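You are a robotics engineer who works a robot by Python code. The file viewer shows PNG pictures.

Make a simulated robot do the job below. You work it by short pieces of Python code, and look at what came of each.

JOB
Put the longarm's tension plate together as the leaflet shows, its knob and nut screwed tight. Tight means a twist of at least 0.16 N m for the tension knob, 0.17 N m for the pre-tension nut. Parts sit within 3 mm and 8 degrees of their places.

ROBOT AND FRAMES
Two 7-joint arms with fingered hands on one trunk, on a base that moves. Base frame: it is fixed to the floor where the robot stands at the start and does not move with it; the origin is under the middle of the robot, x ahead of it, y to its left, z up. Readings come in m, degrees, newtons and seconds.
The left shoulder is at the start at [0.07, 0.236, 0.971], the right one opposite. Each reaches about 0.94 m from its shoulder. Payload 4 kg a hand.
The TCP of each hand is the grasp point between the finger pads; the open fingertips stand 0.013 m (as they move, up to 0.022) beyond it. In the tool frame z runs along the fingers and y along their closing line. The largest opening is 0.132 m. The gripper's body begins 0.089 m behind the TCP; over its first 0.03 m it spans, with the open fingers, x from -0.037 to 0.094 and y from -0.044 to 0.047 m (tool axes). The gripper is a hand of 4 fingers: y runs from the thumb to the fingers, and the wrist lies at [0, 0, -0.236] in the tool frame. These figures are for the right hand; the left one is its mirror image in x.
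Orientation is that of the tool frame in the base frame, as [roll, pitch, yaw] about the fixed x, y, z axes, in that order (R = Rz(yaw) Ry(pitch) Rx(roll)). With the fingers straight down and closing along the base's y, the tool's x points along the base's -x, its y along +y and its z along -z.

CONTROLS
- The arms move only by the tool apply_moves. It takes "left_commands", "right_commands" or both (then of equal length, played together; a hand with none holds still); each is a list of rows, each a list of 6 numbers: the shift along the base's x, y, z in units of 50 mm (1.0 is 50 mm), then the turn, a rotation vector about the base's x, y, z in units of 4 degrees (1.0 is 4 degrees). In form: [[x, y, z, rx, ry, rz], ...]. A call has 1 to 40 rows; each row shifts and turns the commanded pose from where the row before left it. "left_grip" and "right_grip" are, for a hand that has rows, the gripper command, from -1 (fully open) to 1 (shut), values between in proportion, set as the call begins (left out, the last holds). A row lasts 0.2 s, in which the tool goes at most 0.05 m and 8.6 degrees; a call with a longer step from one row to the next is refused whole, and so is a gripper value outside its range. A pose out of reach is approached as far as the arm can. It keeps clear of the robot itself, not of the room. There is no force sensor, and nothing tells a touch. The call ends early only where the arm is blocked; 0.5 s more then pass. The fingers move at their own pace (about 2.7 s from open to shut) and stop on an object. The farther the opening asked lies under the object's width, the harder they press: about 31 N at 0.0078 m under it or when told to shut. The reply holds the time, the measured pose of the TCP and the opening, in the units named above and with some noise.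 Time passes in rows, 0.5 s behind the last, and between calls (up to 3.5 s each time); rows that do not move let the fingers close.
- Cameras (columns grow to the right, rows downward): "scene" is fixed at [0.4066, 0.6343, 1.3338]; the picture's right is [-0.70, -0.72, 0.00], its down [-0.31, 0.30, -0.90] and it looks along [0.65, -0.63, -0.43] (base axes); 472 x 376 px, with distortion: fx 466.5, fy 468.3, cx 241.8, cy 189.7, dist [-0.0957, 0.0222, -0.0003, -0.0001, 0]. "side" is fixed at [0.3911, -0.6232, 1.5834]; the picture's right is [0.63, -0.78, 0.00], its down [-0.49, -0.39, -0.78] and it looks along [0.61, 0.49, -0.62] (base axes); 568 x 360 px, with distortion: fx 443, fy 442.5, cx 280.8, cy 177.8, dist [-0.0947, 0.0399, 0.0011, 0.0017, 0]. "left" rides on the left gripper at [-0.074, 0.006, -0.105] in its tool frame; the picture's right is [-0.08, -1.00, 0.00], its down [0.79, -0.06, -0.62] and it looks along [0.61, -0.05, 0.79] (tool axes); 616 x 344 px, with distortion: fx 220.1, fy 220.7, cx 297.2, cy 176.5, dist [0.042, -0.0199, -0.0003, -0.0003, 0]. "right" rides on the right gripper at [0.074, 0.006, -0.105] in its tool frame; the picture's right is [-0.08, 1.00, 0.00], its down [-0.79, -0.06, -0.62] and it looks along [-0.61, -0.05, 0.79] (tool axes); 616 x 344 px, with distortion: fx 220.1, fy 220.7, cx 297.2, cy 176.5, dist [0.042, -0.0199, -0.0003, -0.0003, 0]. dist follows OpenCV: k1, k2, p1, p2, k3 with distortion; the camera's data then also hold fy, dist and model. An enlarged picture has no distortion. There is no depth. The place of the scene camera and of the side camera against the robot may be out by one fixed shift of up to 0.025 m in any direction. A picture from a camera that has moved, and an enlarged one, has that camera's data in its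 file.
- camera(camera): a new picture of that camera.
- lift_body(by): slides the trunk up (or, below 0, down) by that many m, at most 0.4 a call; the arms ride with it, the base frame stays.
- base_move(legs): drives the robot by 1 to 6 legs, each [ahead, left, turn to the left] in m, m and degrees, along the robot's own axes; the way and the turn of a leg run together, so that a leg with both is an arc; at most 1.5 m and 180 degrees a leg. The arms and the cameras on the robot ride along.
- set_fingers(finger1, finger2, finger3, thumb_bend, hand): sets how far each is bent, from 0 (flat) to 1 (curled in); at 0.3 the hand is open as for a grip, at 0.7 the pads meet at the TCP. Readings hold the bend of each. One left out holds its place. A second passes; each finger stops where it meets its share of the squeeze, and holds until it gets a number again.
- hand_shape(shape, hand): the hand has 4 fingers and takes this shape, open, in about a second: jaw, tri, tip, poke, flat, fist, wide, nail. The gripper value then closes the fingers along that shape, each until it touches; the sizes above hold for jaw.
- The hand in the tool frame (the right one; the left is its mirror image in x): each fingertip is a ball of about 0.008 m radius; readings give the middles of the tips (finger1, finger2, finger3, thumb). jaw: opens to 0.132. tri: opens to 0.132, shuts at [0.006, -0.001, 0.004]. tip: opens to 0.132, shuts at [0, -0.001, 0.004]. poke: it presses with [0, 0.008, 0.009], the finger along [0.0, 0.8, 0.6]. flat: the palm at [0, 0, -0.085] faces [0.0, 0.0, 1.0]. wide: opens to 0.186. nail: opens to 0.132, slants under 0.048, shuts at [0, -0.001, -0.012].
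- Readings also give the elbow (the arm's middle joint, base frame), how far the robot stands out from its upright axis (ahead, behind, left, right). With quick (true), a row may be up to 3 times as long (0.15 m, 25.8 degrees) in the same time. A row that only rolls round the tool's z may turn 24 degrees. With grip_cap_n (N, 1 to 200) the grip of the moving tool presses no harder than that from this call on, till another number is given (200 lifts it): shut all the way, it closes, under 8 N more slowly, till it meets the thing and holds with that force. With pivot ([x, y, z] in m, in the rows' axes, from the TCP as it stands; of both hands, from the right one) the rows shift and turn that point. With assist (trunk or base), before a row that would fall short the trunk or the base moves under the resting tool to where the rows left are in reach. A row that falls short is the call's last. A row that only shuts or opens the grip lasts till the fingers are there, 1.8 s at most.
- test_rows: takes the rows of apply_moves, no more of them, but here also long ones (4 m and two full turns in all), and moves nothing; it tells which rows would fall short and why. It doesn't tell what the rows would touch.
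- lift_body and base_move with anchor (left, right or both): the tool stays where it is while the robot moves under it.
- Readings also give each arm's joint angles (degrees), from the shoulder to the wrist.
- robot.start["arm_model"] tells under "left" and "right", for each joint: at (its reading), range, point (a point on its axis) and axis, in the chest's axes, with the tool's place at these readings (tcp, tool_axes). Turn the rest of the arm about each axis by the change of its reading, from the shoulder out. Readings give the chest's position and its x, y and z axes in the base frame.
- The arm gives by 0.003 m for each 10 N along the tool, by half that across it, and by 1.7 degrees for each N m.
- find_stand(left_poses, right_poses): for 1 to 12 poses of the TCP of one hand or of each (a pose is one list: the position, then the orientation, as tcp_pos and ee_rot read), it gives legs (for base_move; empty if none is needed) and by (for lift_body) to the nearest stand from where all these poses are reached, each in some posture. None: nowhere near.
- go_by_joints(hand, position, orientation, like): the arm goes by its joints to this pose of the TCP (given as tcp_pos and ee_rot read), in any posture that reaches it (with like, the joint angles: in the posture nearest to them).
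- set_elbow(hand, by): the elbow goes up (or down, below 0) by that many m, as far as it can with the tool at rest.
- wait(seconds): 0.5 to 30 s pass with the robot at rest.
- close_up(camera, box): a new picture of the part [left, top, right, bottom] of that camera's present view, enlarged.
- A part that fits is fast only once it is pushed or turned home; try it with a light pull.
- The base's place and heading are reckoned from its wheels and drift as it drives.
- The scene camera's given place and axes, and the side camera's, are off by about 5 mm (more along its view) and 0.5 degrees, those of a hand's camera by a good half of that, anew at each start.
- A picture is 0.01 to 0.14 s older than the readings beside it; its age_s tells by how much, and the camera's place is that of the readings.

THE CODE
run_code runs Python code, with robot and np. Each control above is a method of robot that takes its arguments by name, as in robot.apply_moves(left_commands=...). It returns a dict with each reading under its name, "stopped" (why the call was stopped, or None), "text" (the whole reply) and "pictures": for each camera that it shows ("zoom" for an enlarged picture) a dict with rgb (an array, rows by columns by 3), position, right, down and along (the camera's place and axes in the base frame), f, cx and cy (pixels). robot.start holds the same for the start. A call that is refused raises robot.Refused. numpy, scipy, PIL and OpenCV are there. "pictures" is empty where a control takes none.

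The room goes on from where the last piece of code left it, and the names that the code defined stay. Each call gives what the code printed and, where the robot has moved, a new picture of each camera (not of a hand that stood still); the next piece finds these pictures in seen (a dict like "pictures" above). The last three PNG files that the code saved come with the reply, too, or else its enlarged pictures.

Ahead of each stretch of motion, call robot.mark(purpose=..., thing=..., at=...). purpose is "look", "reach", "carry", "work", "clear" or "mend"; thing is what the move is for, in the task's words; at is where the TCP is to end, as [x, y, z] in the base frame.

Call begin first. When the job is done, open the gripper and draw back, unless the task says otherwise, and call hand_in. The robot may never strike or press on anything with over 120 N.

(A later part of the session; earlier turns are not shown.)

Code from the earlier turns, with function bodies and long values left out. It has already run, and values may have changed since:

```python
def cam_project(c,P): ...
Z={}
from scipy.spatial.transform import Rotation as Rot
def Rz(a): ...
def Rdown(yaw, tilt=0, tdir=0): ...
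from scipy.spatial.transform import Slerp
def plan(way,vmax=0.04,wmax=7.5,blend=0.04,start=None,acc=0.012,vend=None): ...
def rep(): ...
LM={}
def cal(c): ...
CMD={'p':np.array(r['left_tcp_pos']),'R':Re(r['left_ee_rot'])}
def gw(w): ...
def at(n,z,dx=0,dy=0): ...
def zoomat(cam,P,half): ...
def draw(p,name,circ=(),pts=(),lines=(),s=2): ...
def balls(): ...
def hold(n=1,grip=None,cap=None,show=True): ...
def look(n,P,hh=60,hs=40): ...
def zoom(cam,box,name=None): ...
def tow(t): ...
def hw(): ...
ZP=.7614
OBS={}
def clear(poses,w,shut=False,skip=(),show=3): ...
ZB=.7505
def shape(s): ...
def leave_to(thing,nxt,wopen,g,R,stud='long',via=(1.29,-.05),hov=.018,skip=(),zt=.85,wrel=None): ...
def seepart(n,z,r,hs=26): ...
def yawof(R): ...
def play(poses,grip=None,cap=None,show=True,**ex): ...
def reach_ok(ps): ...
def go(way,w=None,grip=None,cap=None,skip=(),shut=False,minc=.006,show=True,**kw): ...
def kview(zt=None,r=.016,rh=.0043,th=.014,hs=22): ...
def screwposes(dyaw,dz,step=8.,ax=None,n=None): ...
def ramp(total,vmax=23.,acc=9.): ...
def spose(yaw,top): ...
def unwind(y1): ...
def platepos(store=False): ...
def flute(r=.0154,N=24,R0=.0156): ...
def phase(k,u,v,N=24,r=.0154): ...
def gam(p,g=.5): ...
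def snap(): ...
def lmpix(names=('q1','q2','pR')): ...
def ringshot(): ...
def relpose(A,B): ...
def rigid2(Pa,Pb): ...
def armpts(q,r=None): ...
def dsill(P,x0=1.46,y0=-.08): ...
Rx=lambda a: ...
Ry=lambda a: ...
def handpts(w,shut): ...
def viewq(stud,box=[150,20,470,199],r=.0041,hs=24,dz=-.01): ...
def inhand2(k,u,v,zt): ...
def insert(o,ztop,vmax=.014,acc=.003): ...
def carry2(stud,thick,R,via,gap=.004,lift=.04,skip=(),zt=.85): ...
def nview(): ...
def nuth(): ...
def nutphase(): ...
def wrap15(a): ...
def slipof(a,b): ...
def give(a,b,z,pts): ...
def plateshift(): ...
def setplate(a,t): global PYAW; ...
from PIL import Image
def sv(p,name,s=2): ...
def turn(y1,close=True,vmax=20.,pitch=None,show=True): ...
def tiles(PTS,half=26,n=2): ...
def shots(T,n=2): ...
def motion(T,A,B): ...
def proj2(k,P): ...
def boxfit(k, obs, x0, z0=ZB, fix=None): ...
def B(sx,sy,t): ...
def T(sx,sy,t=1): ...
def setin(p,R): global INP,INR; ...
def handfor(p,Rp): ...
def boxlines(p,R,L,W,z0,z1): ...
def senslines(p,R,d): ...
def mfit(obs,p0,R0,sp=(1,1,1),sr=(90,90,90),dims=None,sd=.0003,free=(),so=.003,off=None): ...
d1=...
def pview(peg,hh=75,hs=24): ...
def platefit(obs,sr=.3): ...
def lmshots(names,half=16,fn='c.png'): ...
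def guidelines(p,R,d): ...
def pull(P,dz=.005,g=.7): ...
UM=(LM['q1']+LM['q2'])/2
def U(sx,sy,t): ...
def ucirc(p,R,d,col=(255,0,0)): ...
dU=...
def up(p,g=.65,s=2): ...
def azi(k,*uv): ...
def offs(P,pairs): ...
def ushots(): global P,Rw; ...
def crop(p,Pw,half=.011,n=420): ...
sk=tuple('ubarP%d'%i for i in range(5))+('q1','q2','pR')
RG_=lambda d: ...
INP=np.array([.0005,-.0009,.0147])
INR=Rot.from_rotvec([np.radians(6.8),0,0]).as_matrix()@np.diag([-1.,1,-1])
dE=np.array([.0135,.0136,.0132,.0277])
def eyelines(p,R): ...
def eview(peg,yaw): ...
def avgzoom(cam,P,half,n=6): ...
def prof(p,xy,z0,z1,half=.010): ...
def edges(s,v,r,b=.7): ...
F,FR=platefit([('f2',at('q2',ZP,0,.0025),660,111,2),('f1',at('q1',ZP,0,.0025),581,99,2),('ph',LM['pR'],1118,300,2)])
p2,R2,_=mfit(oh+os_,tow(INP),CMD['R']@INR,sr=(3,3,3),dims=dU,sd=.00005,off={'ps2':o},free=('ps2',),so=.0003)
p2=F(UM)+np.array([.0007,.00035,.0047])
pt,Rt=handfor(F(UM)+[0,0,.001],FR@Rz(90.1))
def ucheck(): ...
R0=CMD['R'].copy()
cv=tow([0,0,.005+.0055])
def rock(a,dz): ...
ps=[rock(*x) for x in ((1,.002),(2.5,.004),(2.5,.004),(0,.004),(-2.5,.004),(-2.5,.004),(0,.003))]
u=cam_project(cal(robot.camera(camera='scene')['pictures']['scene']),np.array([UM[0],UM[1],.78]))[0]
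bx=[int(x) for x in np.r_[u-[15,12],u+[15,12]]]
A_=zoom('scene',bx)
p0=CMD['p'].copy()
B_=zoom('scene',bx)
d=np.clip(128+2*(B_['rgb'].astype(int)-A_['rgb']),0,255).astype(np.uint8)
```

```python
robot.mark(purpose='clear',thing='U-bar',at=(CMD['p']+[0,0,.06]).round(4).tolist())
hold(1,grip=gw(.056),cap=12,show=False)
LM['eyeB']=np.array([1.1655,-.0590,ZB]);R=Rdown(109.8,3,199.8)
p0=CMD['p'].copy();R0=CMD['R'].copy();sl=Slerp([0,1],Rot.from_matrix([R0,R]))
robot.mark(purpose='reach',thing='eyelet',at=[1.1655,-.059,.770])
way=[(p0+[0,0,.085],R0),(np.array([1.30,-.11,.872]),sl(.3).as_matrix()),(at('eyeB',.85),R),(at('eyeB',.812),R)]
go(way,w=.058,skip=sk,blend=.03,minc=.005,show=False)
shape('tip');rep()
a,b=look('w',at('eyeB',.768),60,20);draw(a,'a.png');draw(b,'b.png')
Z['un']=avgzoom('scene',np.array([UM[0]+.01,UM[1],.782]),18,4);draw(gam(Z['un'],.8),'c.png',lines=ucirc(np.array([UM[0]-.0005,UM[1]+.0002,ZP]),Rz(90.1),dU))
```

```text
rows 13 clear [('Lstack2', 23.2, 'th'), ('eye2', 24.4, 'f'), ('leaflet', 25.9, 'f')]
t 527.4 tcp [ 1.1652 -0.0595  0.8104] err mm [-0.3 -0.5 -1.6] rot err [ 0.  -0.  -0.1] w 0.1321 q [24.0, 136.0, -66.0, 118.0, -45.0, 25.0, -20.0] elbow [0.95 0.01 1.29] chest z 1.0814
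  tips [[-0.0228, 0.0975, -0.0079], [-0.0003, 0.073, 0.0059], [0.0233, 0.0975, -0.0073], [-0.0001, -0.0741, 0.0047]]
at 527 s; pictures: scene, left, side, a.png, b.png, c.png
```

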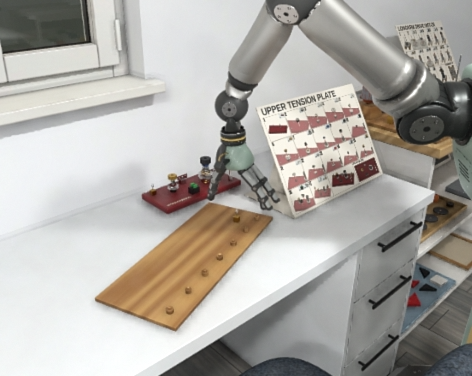

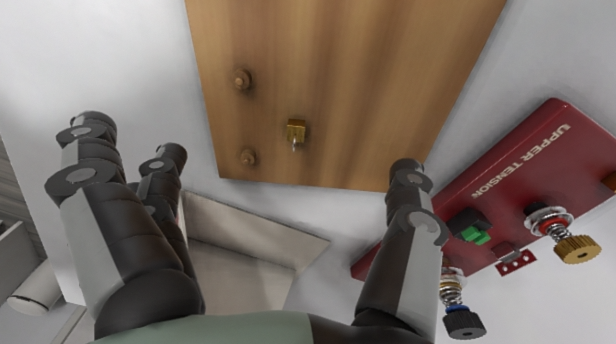

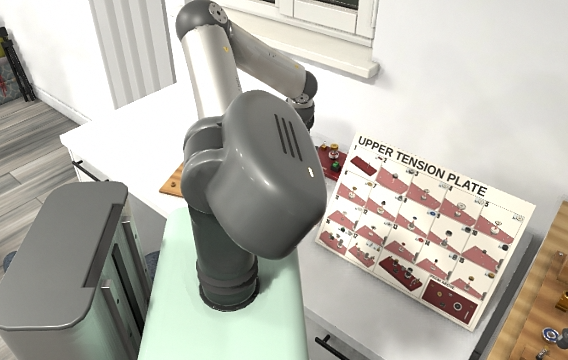

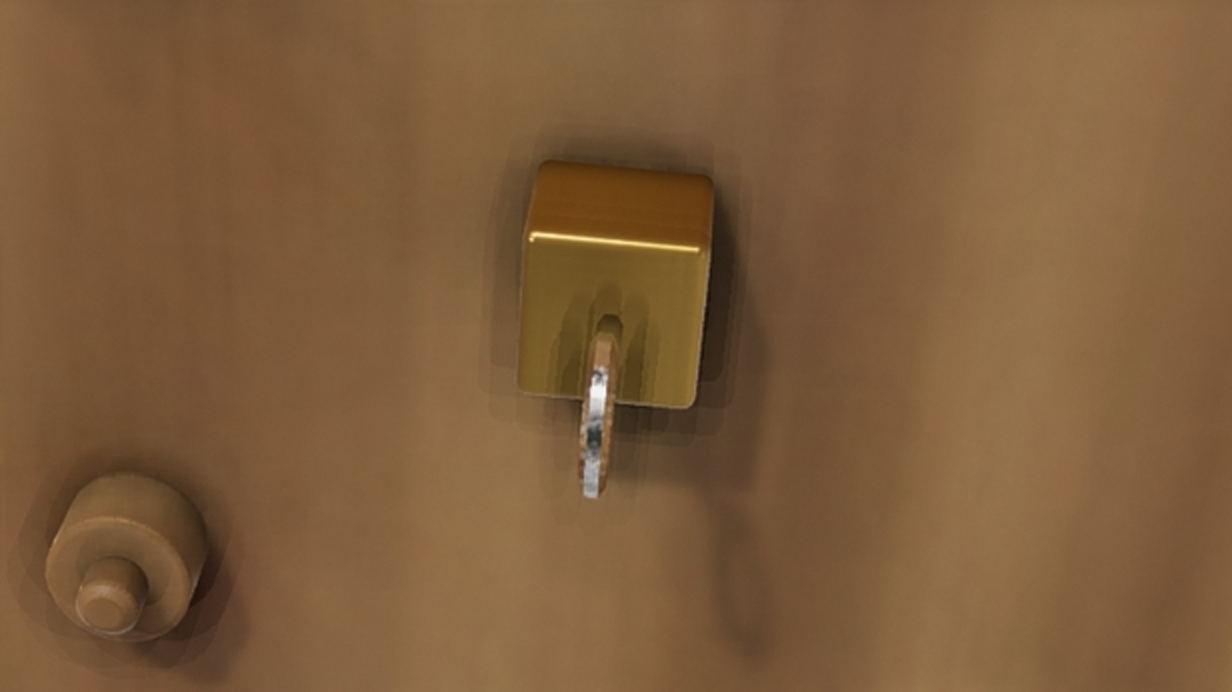

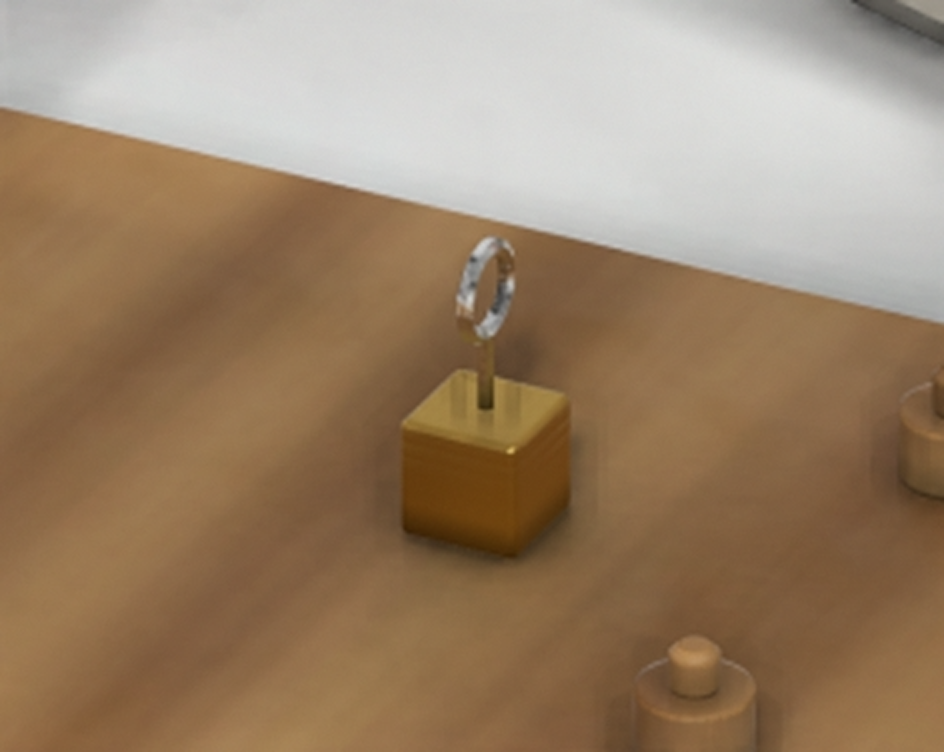

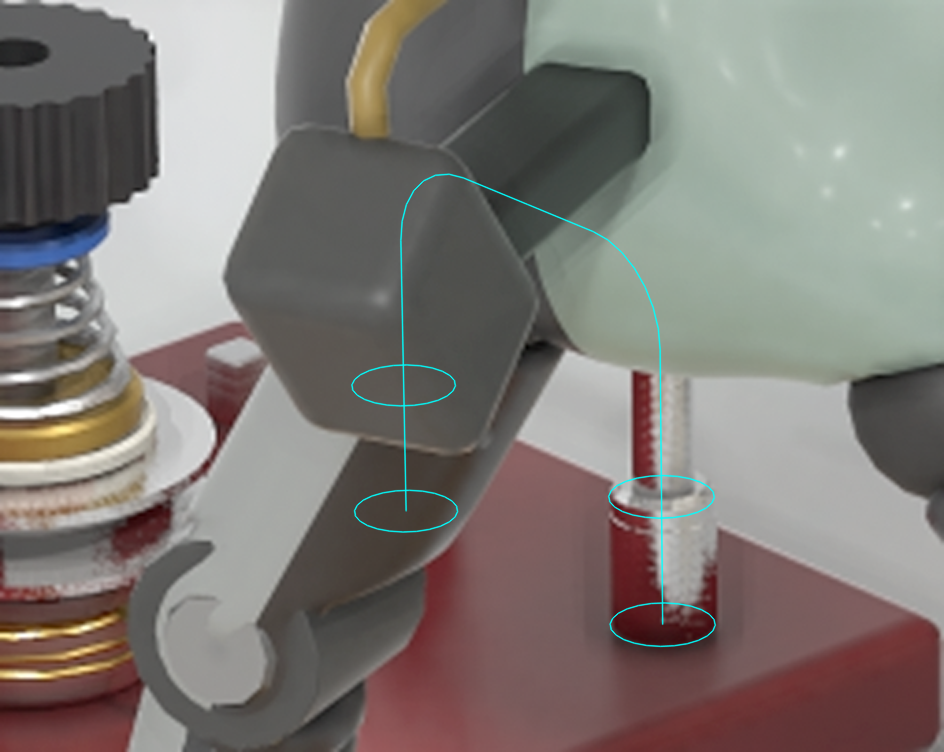

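```python
oh=[('wh',B(1,1,1),524,233),('wh',B(1,-1,1),709,250),('wh',B(1,1,0),540,159),('wh',B(1,-1,0),715,176),('wh',B(-1,1,1),516,393),('wh',B(-1,-1,1),695,410),('wh',RG_,597,418)]
os_=[('ws',B(1,-1,1),402,423),('ws',B(1,1,1),512,452),('ws',B(-1,1,1),570,396),('ws',B(-1,-1,1),461,369),('ws',B(1,-1,0),403,531),('ws',B(1,1,0),513,558),('ws',B(-1,1,0),571,500),('ws',RG_,486,289)]
pE,RE,_=mfit(oh+os_,LM['eyeB']+[0,0,.003],Rz(109.8),sp=(1,1,.001),sr=(.2,.2,90),dims=dE,sd=.00015,free=('ws',),so=.0008,off={'ws':np.array([-.0008,0,-.003])})
yw=np.degrees(np.arctan2(RE[1,0],RE[0,0]));R=Rdown(yw,3,yw+90);g=pE+[0,0,.0112]-R@np.array([.0002,-.0007,.0046]);print(g,g-CMD['p'])
assert np.linalg.norm((g-CMD['p'])[:2])<.004 and .766<g[2]<.7715
p0=CMD['p'].copy();ps=[(p0+(g-p0)*t,R) for t in (.04,.1,.18,.27,.37,.47,.57,.67,.77,.87,.95,1)];assert reach_ok(ps)
play(ps,grip=gw(.030),cap=12)
a,b=look('w',at('eyeB',.768),60,20);draw(a,'a.png',balls());draw(b,'b.png',balls())
```

```text
pos [ 1.1658 -0.0584  0.7547] yaw 110.0 lean xy [-0.1 -0. ] dims [13.5 13.6 13.1 27.7] sig [0.11 0.31 0.65 0.16 0.15 0.27] rms 1.19 {'ws': array([-0.6, -0.6, -0.7])}
[ 1.16530681 -0.05841551  0.77048872] [-0.00019319  0.00058449 -0.04151128]
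t 530.3 tcp [ 1.1638 -0.0596  0.7676] err mm [-1.5 -1.2 -2.9] rot err [ 0.  -0.  -0.3] w 0.0294 q [24.0, 131.0, -69.0, 117.0, -42.0, 20.0, -20.0] elbow [0.97 0.02 1.27] chest z 1.0814
  tips [[-0.0229, 0.1017, -0.012], [-0.0001, 0.0218, 0.0042], [0.0233, 0.0975, -0.0073], [-0.0003, -0.0244, 0.0037]]
at 530 s; pictures: scene, left, side, a.png, b.png
```

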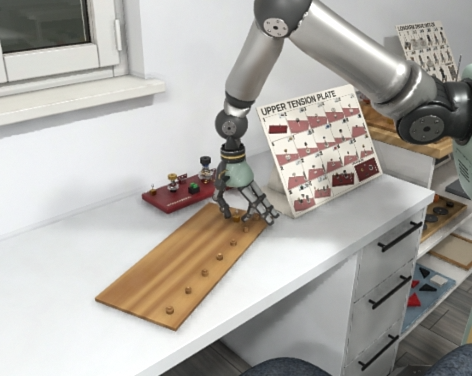

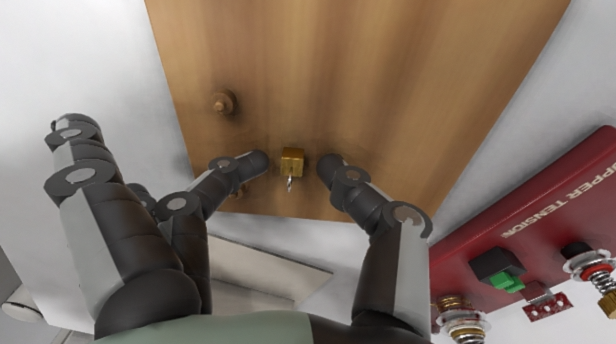

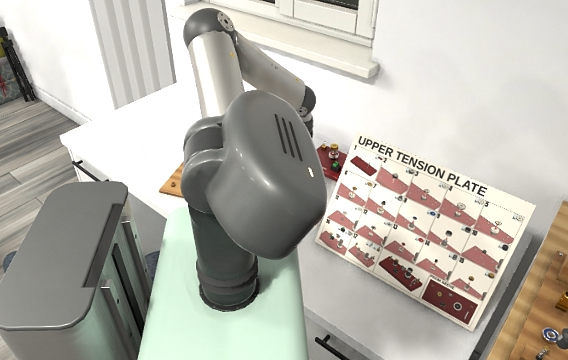

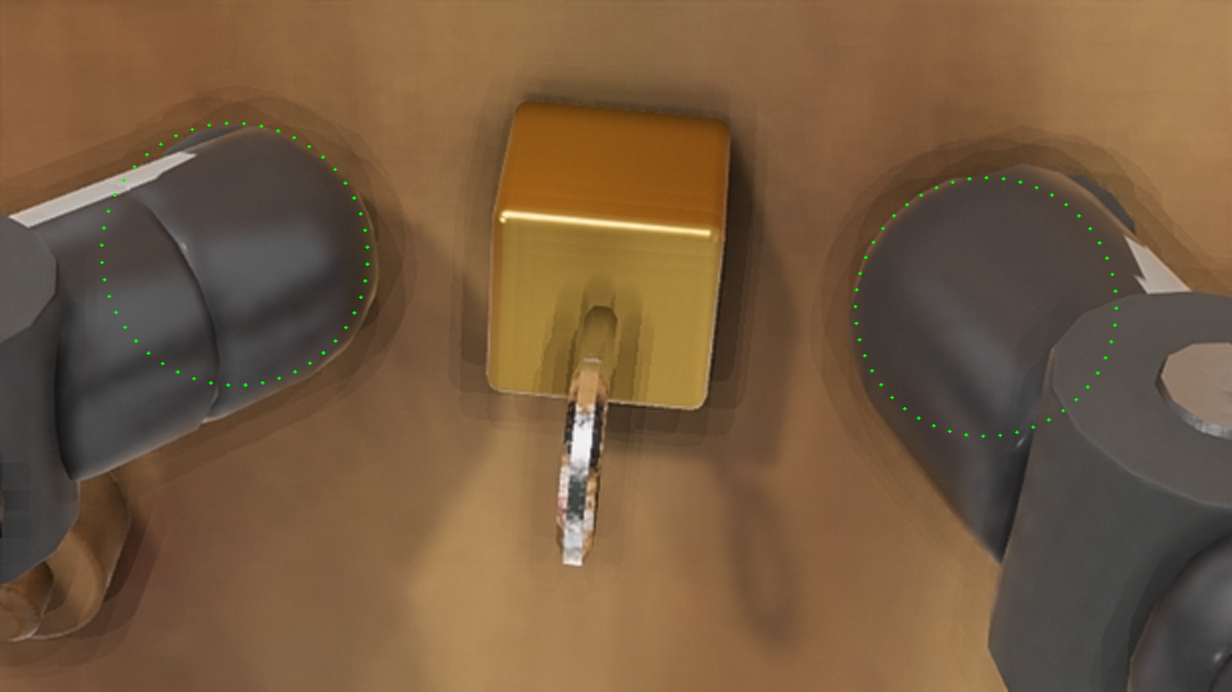

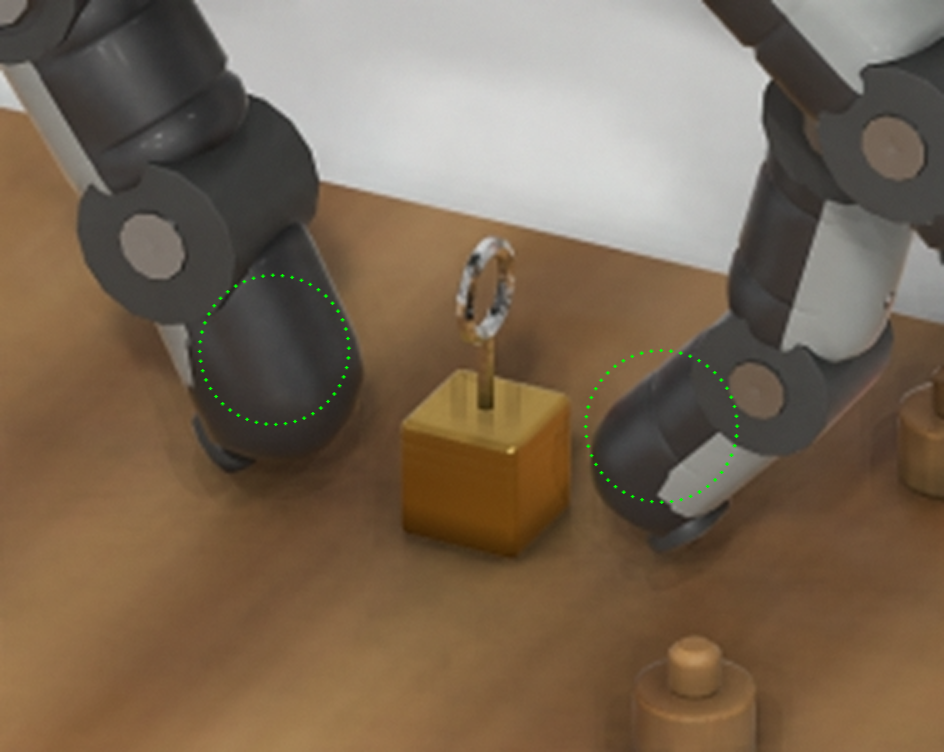

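```python
hold(2,grip=gw(.0075),cap=12)
a,b=look('w',at('eyeB',.770),60,20);draw(a,'a.png',balls());draw(b,'b.png',balls())
```

```text
t 531.8 tcp [ 1.1639 -0.0595  0.7677] err mm [-1.4 -1.1 -2.8] rot err [ 0.  -0.  -0.3] w 0.0116 q [24.0, 131.0, -69.0, 117.0, -42.0, 20.0, -20.0] elbow [0.97 0.02 1.27] chest z 1.0814
  tips [[-0.0225, 0.0892, -0.0015], [0.0001, 0.012, 0.0036], [0.0228, 0.0878, -0.0008], [0.0001, -0.0139, 0.0032]]
at 532 s; pictures: scene, left, side, a.png, b.png
```

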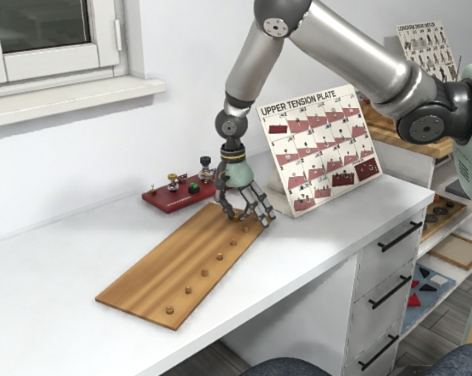

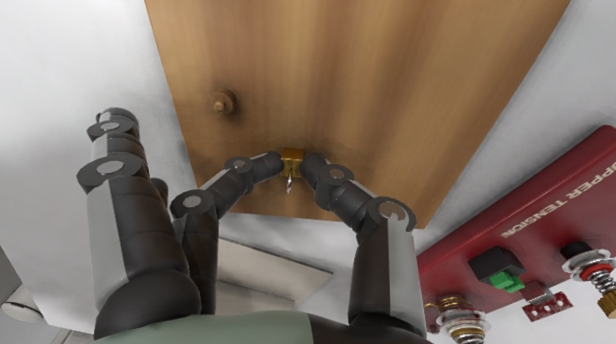

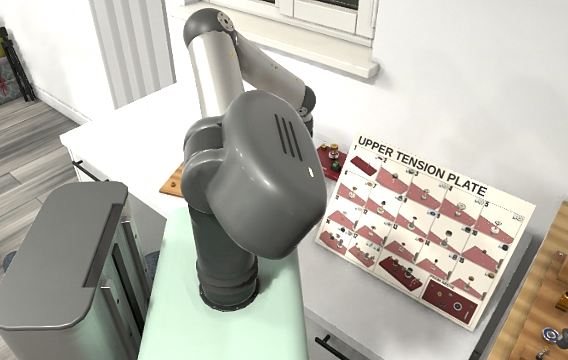

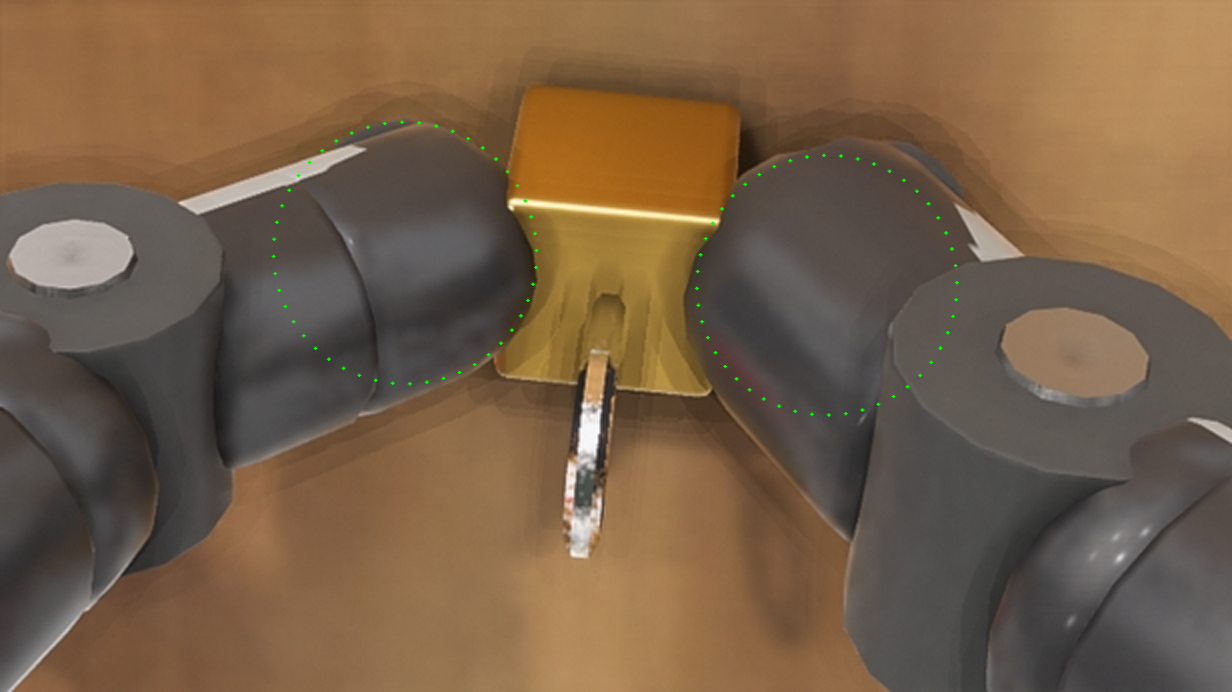

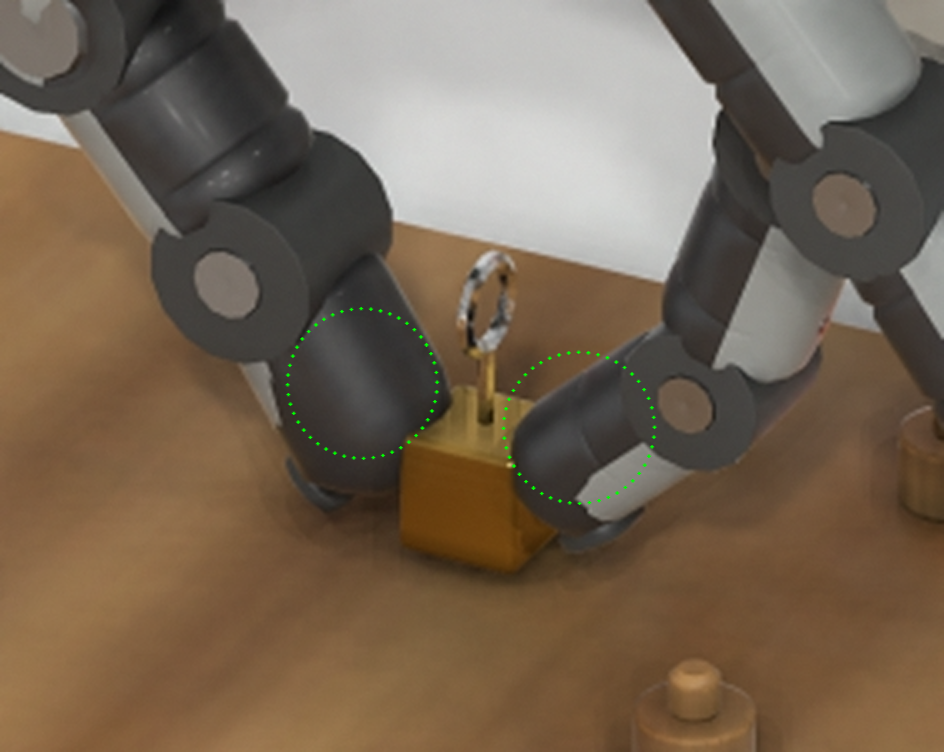

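```python
del OBS['eye2']
oh=[('wh',B(1,1,1),507,200),('wh',B(1,-1,1),730,223),('wh',B(1,1,0),526,84),('wh',B(1,-1,0),742,104),('wh',B(-1,1,1),495,375),('wh',B(-1,-1,1),711,398),('wh',RG_,590,454)]
p1,R1,_=mfit(oh,pE+[0,0,.001],RE,sp=(1,1,.001),dims=dE,sd=.00005);setin(p1,R1)
pt,Rt=handfor(at('pR',LM['pR'][2]+.010,.002,-.0005),Rz(180))
robot.mark(purpose='carry',thing='eyelet',at=handfor(at('pR',ZP),Rz(180))[0].round(4).tolist())
p0=CMD['p'].copy();sl=Slerp([0,1],Rot.from_matrix([CMD['R'],Rt]))
way=[(p0+[.003,.002,.06],sl(.03).as_matrix()),(np.array([1.31,-.05,.872]),sl(.5).as_matrix()),(np.array([1.405,-.13,.876]),sl(.92).as_matrix()),(pt+[0,0,.075],Rt),(pt,Rt)]
ps=plan(way,blend=.035,wmax=8.2)
idle=np.array([[p+R@np.array([x,y,z]) for x in (-.034,.034) for y,z in ((.111,-.005),(.1,.009),(.09,-.05))] for p,R in ps]).reshape(-1,3)
dl=np.linalg.norm(np.maximum(0,np.stack([idle[:,0]-1.29,idle[:,1]+.187],1)),axis=1);dk=np.hypot(np.maximum(0,np.linalg.norm(idle[:,:2]-LM['long'][:2],axis=1)-.016),np.maximum(0,idle[:,2]-.8385))
print(len(ps),'idle-leaflet',dl.min().round(3),'idle-knob',dk.min().round(3),'max x',idle[:,0].max().round(3),clear(ps,.014,True,sk),clear(ps[:-4],.014,True,()))
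assert dl.min()>.015 and dk.min()>.015 and clear(ps,.014,True,sk)[0][1]>4 and reach_ok(ps)
play(ps)
pview('pR',60,16)
draw(Z['ph'],'a.png');draw(Z['ps'],'b.png',pts=[LM['pR']+[-.0003,.0004,0]])
```

```text
pos [ 1.1664 -0.0594  0.7553] yaw 109.8 lean xy [ 0.1 -1.2] dims [13.5 13.6 13.2 27.7] sig [0.1  0.26 0.42 0.29 0.23 0.27] rms 1.15 {}
in hand [ 0.0012 -0.0015  0.0151] axes [[-1.0, -0.003, 0.02], [-0.001, 0.998, 0.057], [-0.02, 0.057, -0.998]]
16 idle-leaflet 0.003 idle-knob 0.056 max x 1.455 [('Lstack2', 9.1, 'th'), ('long', 21.1, 'th'), ('Lstack', 22.3, 'th')] [('ped_cup', 24.1, 'idle'), ('ped_red', 24.5, 'idle'), ('Lstack2', 27.4, 'th')]
Traceback (most recent call last):
  File "code260", line 13, in <module>
    assert dl.min()>.015 and dk.min()>.015 and clear(ps,.014,True,sk)[0][1]>4 and reach_ok(ps)
           ^^^^^^^^^^^^^^^^^^^^^^^^^^^^^^^^^^^^^^^^^^^^^^^^^^^^^^^^^^^^^^^^^^^^^^^^^^^^^^^^^^^
AssertionError
at 532 s; pictures: none, as the robot has not moved
```

```python
way=[(p0+[.003,.008,.06],sl(.03).as_matrix()),(np.array([1.32,-.012,.872]),sl(.5).as_matrix()),(np.array([1.41,-.10,.876]),sl(.92).as_matrix()),(pt+[0,0,.08],Rt),(pt,Rt)]
ps=plan(way,blend=.035,wmax=8.2)
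idle=np.array([[p+R@np.array([x,y,z]) for x in (-.034,.034) for y,z in ((.111,-.005),(.1,.009),(.09,-.05))] for p,R in ps]).reshape(-1,3)
dl=np.linalg.norm(np.maximum(0,np.stack([idle[:,0]-1.29,idle[:,1]+.187],1)),axis=1);dk=np.hypot(np.maximum(0,np.linalg.norm(idle[:,:2]-LM['long'][:2],axis=1)-.016),np.maximum(0,idle[:,2]-.8385))
print(len(ps),'idle-leaflet',dl.min().round(3),'idle-knob',dk.min().round(3),'max x',idle[:,0].max().round(3),clear(ps,.014,True,('pR',),show=5))
assert dl.min()>.015 and dk.min()>.015 and clear(ps,.014,True,('pR',))[0][1]>4 and reach_ok(ps)
play(ps)
pview('pR',60,16)
draw(Z['ph'],'a.png');draw(Z['ps'],'b.png',pts=[LM['pR']+[-.0003,.0004,0]])
```

```text
17 idle-leaflet 0.038 idle-knob 0.035 max x 1.455 [('Lstack2', 9.1, 'th'), ('ubarP4', 20.2, 'th'), ('long', 21.1, 'th'), ('sill', 21.2, 'body'), ('Lstack', 22.3, 'th')]
t 535.7 tcp [ 1.4203 -0.2043  0.7922] err mm [-0.2  1.3 -2.6] rot err [-0.2  0.1 -0.3] w 0.0115 q [-42.0, 120.0, 2.0, 64.0, -54.0, 40.0, 48.0] elbow [ 1.12 -0.13  1.19] chest z 1.0809
  tips [[-0.023, 0.0789, 0.0025], [0.0001, 0.012, 0.0036], [0.0231, 0.078, 0.0029], [0.0001, -0.0139, 0.0032]]
at 536 s; pictures: scene, left, side, a.png, b.png
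```

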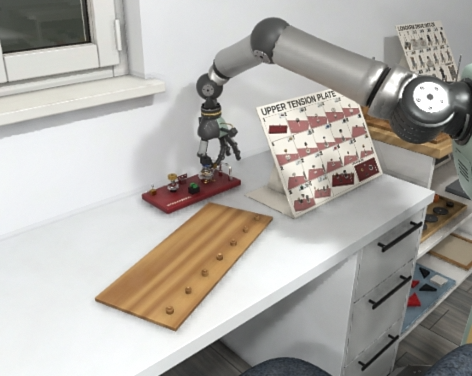

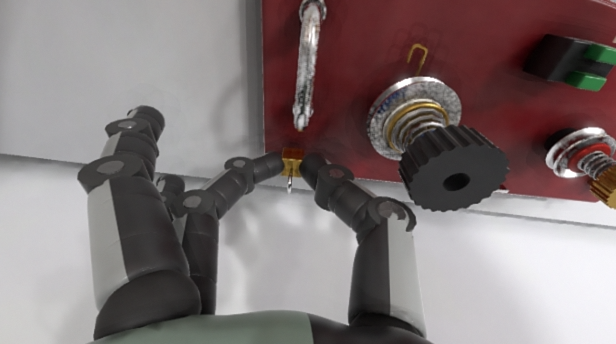

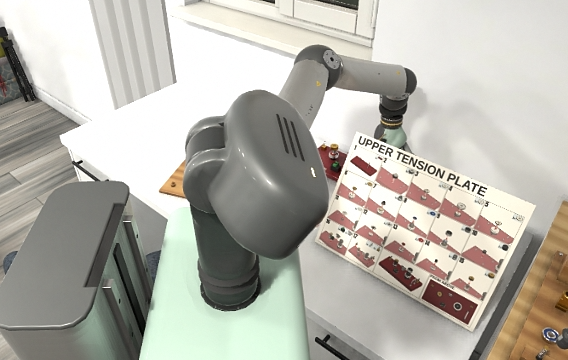

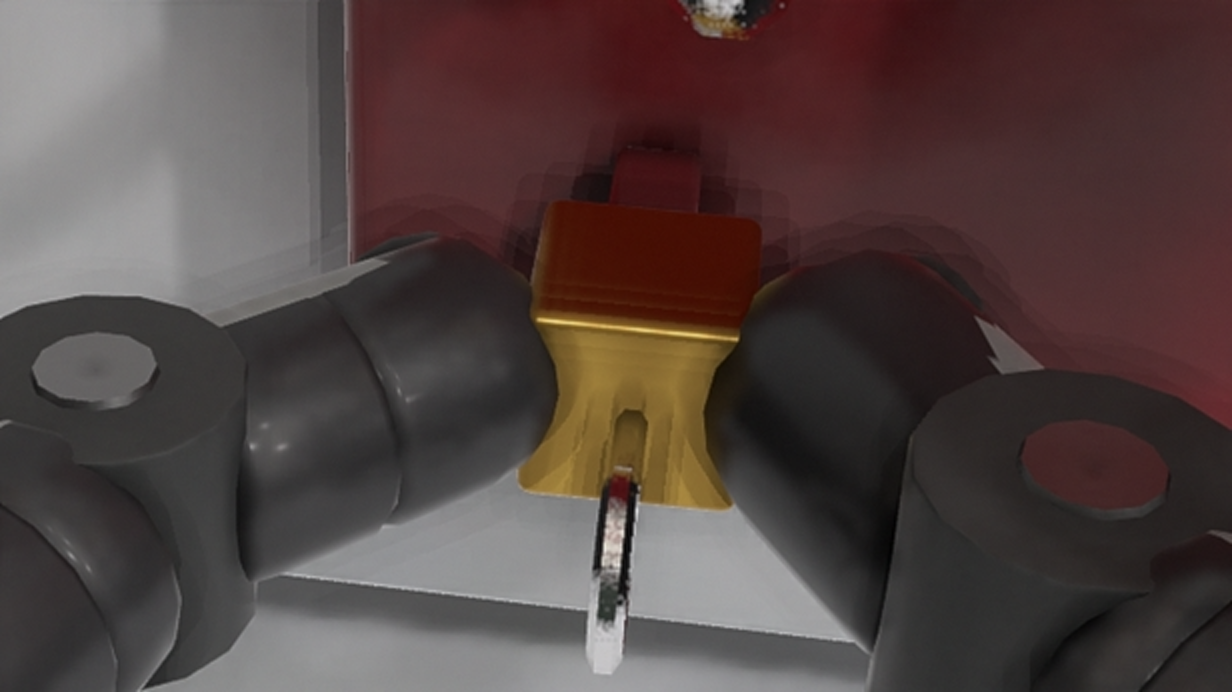

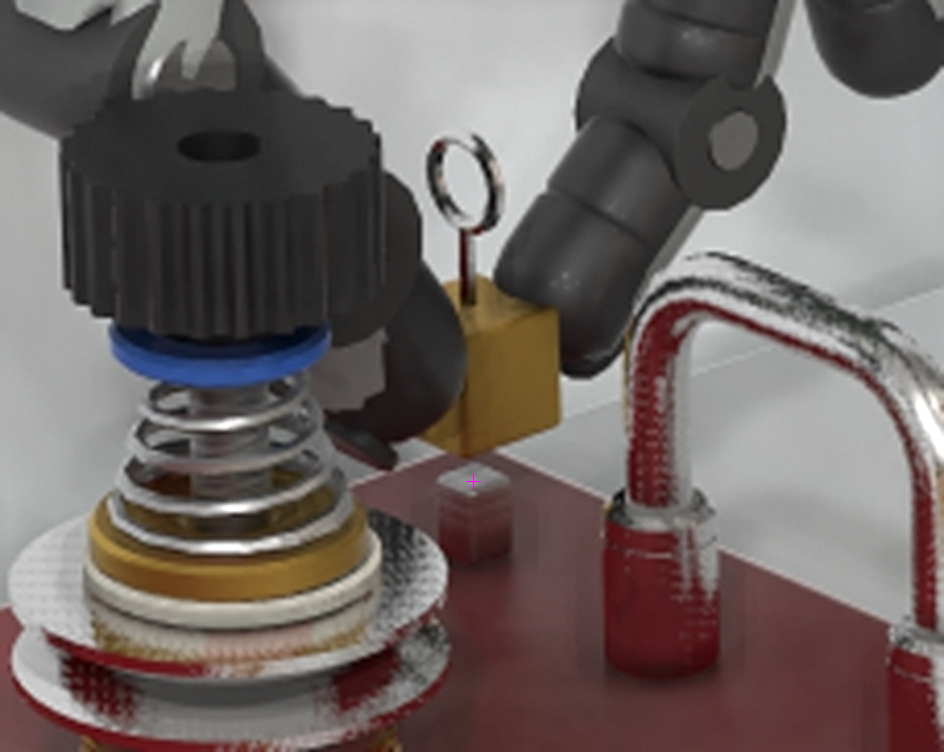

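```python
oh=[('ph',B(1,1,1),529,315),('ph',B(1,-1,1),752,340),('ph',B(1,1,0),550,199),('ph',B(1,-1,0),764,220),('ph',B(-1,1,1),517,489),('ph',B(-1,-1,1),733,512),('ph',RG_,612,570)]
os_=[('ps',B(1,1,1),557,310),('ps',B(1,1,0),561,427),('ps',B(1,-1,0),469,460),('ps',B(1,-1,1),467,338),('ps',RG_,464,182)]
p2,R2,_=mfit(oh,tow(INP),CMD['R']@INR,dims=dE,sd=.00005)
ps_,Rs_,_=mfit(os_,p2-[.002,0,.004],R2,sp=(.002,.002,.002),sr=(1,1,1),dims=dE,sd=.00005)
F=lambda P:np.array(P)+[.002,-.0005,.004]
LM['sc']=at('pF',ZP+.0173,-.00885,-.01355)
Z['Lknobtop']=zoomat('left',F(LM['knobtop']),36);draw(gam(Z['Lknobtop'],.7),'a.png',pts=[F(LM['knobtop'])])
Z['Lsc']=zoomat('left',F(LM['sc']),50);draw(gam(Z['Lsc'],.6),'c.png',lines=senslines(F(at('pF',ZP)),Rz(90),d1))
```

```text
pos [ 1.4225 -0.2049  0.7792] yaw 179.8 lean xy [ 0.4 -0.1] dims [13.5 13.6 13.2 27.7] sig [0.31 0.07 0.45 0.22 0.3  0.28] rms 0.95 {}
pos [ 1.4213 -0.2052  0.7749] yaw -176.6 lean xy [ 1.6 -1.5] dims [13.5 13.6 13.2 27.7] sig [1.4  1.2  0.78 0.57 0.67 0.82] rms 1.34 {}
at 536 s; pictures: a.png, c.png
```

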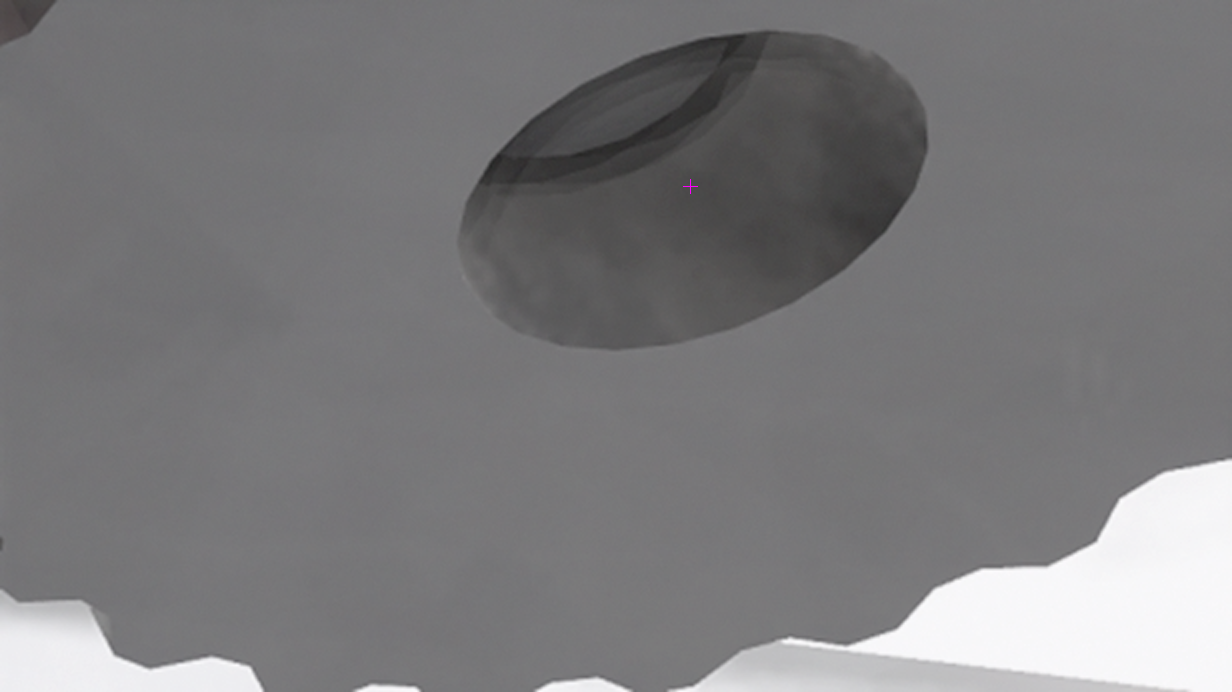

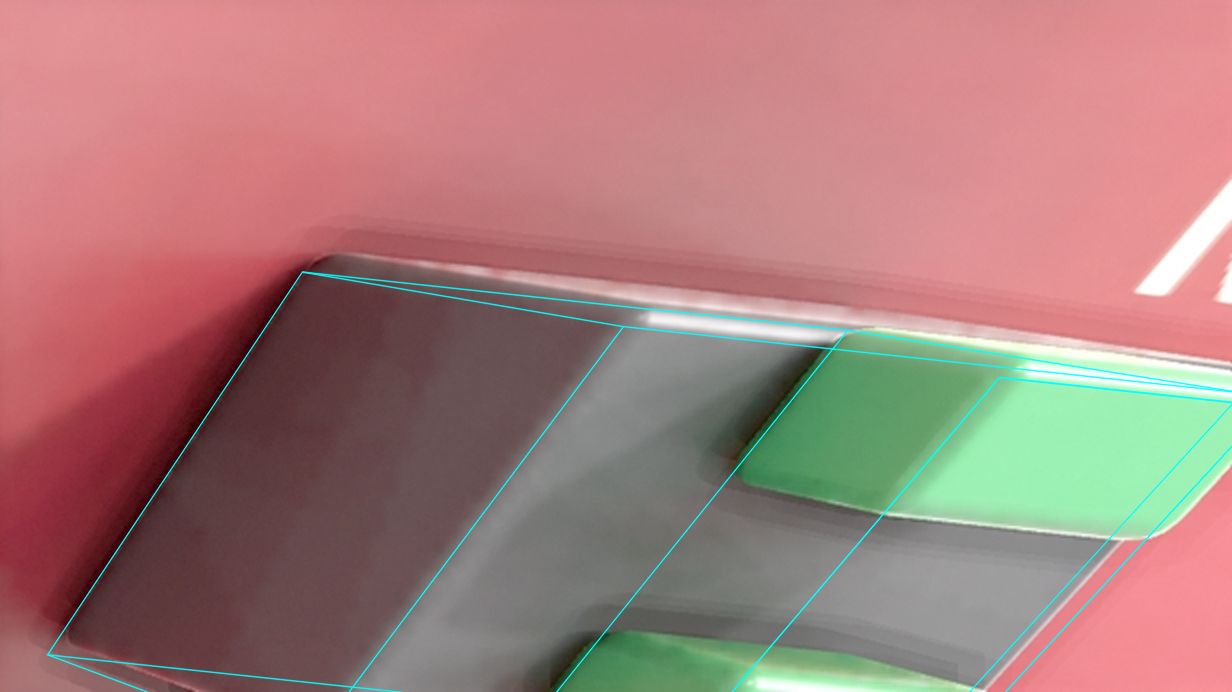

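```python
F,FR=platefit([('Lknobtop',LM['knobtop'],693,190,2),('ph',at('pR',ZP,-.00275,0),661,150,2),('Lsc',at('pF',ZP,-.00885,-.01355),322,250,2),('Lsc',at('pF',ZP,.00885,-.01355),62,640,2)])
print('part - peg',((p2-F(LM['pR']))*1e3).round(2))
o=LM['pR']-F(LM['pR'])+[-.0003,.0004,0]
p3,R3,_=mfit(oh+os_,p2,R2,dims=dE,sd=.00005,off={'ps':o},free=('ps',),so=.0004)
print('part - peg',((p3-F(LM['pR']))*1e3).round(2))
def eyelines2(p,R): return eyelines(p,R@Rz(90))
draw(Z['ps'],'b.png',lines=eyelines2(p3+o,R3)+boxlines(at('pR',ZP,-.0003,.0004),np.eye(3),.0055,.0055,0,.0083))
```

```text
shift mm [ 1.74 -0.79  4.66] rot [0.11 0.07 0.28] res mm [0.06 0.06 0.04 0.05]
part - peg [0.74 0.4  4.88]
pos [ 1.422  -0.2048  0.7798] yaw -179.9 lean xy [ 0.4 -0.3] dims [13.5 13.6 13.2 27.7] sig [0.27 0.06 0.39 0.21 0.28 0.28] rms 1.84 {'ps': array([-0.1, -0.6,  0.7])}
part - peg [0.26 0.45 5.52]
at 536 s; pictures: b.png
```

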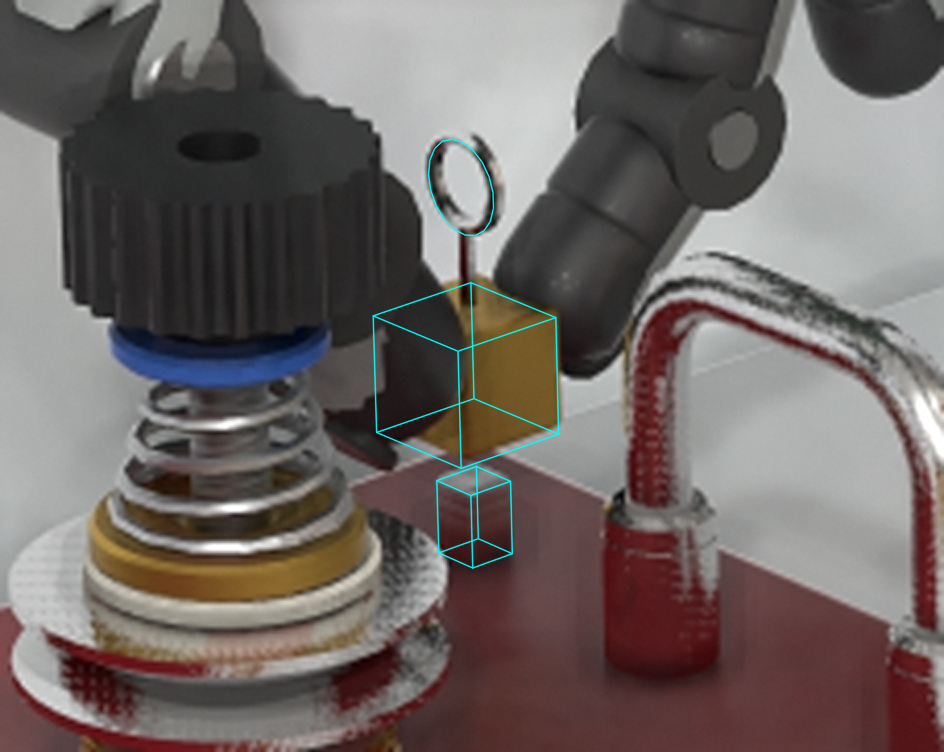

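```python
setin(F(LM['pR'])+[0,.00025,.006],R3)
pt,Rt=handfor(F(LM['pR'])+[0,0,.0008],FR@Rz(180))
robot.mark(purpose='work',thing='eyelet',at=(pt-[0,0,.0128]).round(4).tolist())
ps=plan([(pt,Rt)],acc=.003,vmax=.003,wmax=3)+[(pt-[0,0,z],Rt) for z in (.0017,.004,.007,.0098,.0118,.0128)];assert reach_ok(ps);play(ps)
pview('pR',60,16);draw(gam(Z['ph'],.8),'a.png',lines=eyelines2(tow(INP),CMD['R']@INR));draw(Z['ps'],'b.png',lines=eyelines2(at('pR',ZP,-.0003,.0004),Rz(180)))
```

```text
in hand [ 0.001  -0.0014  0.0144] axes [[-1.0, -0.001, 0.026], [0.001, 0.998, 0.062], [-0.026, 0.062, -0.998]]
t 537.8 tcp [ 1.4204 -0.2066  0.7749] err mm [-0.  -0.8 -1.9] rot err [ 0.  0. -0.] w 0.0117 q [-44.0, 119.0, 3.0, 64.0, -52.0, 38.0, 49.0] elbow [ 1.13 -0.13  1.18] chest z 1.0804
  tips [[-0.023, 0.0789, 0.0025], [0.0001, 0.012, 0.0036], [0.0231, 0.078, 0.0029], [0.0001, -0.0139, 0.0032]]
at 538 s; pictures: scene, left, side, a.png, b.png
```

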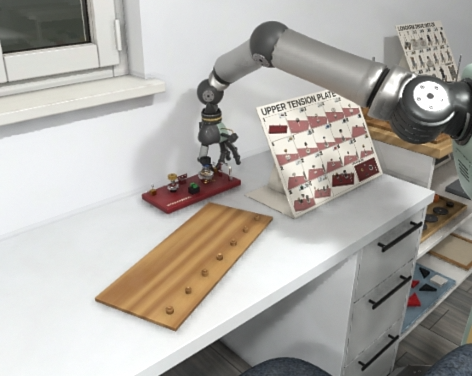

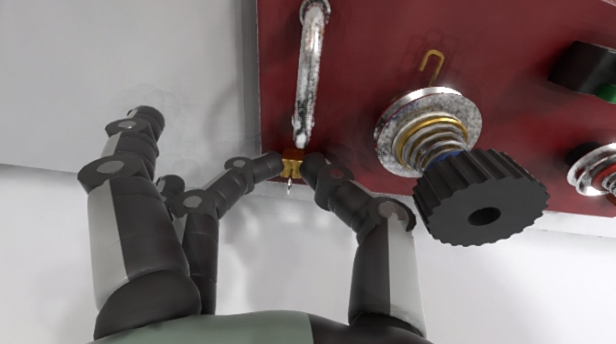

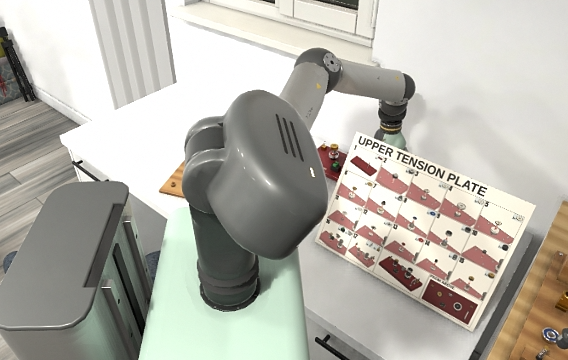

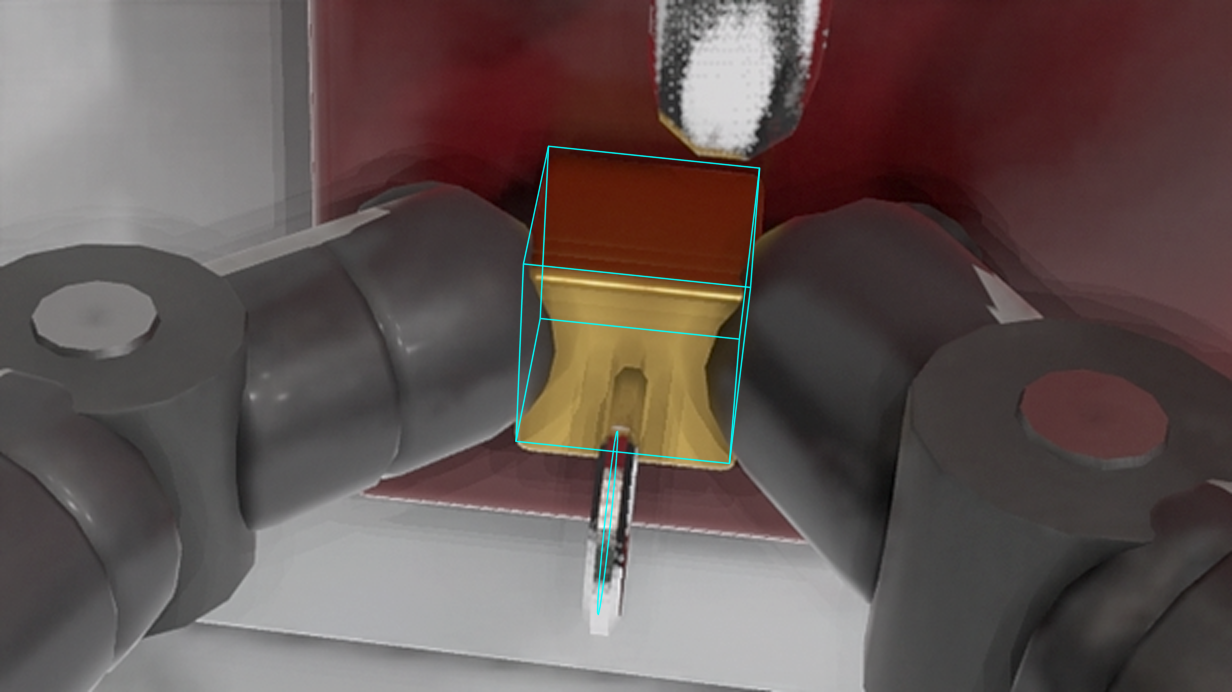

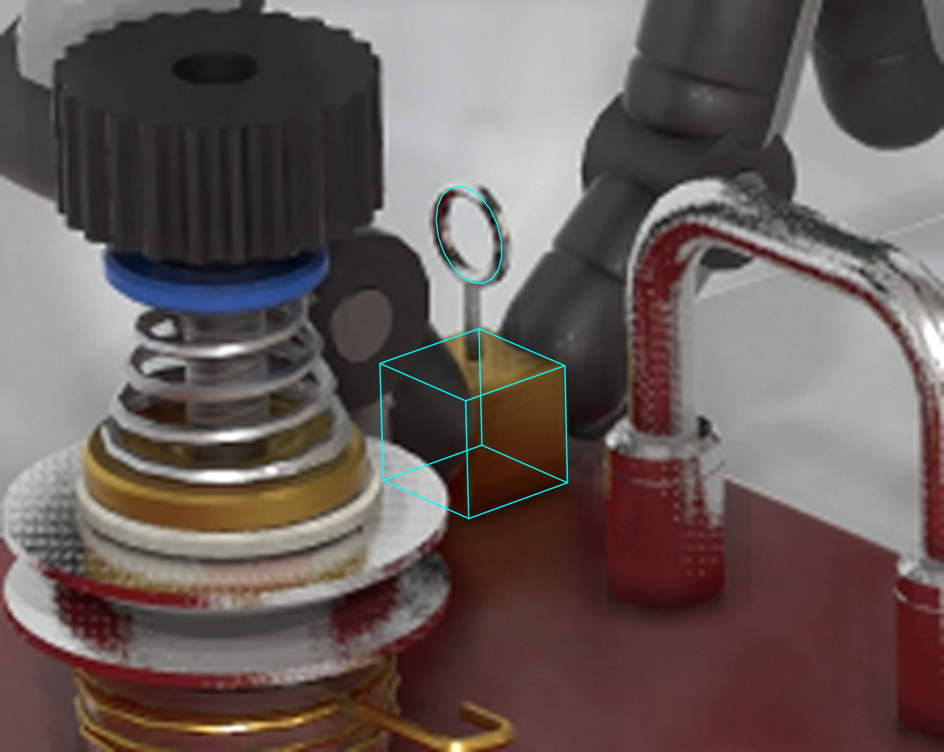

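```python
pull(at('pR',.778),dz=.0048,g=.8)
Z['Lknobtop']=zoomat('left',F(LM['knobtop']),36);draw(gam(Z['Lknobtop'],.7),'a.png',pts=[F(LM['knobtop'])])
```

```text
t 538.3 tcp [ 1.4197 -0.2064  0.7768] err mm [-0.7 -0.6 -4.8] rot err [ 0.   0.1 -0. ] w 0.0116 q [-44.0, 119.0, 3.0, 64.0, -52.0, 38.0, 49.0] elbow [ 1.13 -0.13  1.18] chest z 1.0815
  tips [[-0.023, 0.0789, 0.0025], [0.0001, 0.012, 0.0036], [0.0231, 0.078, 0.0029], [0.0001, -0.0139, 0.0032]]
at 538 s; pictures: scene, side, b.png, a.png
```

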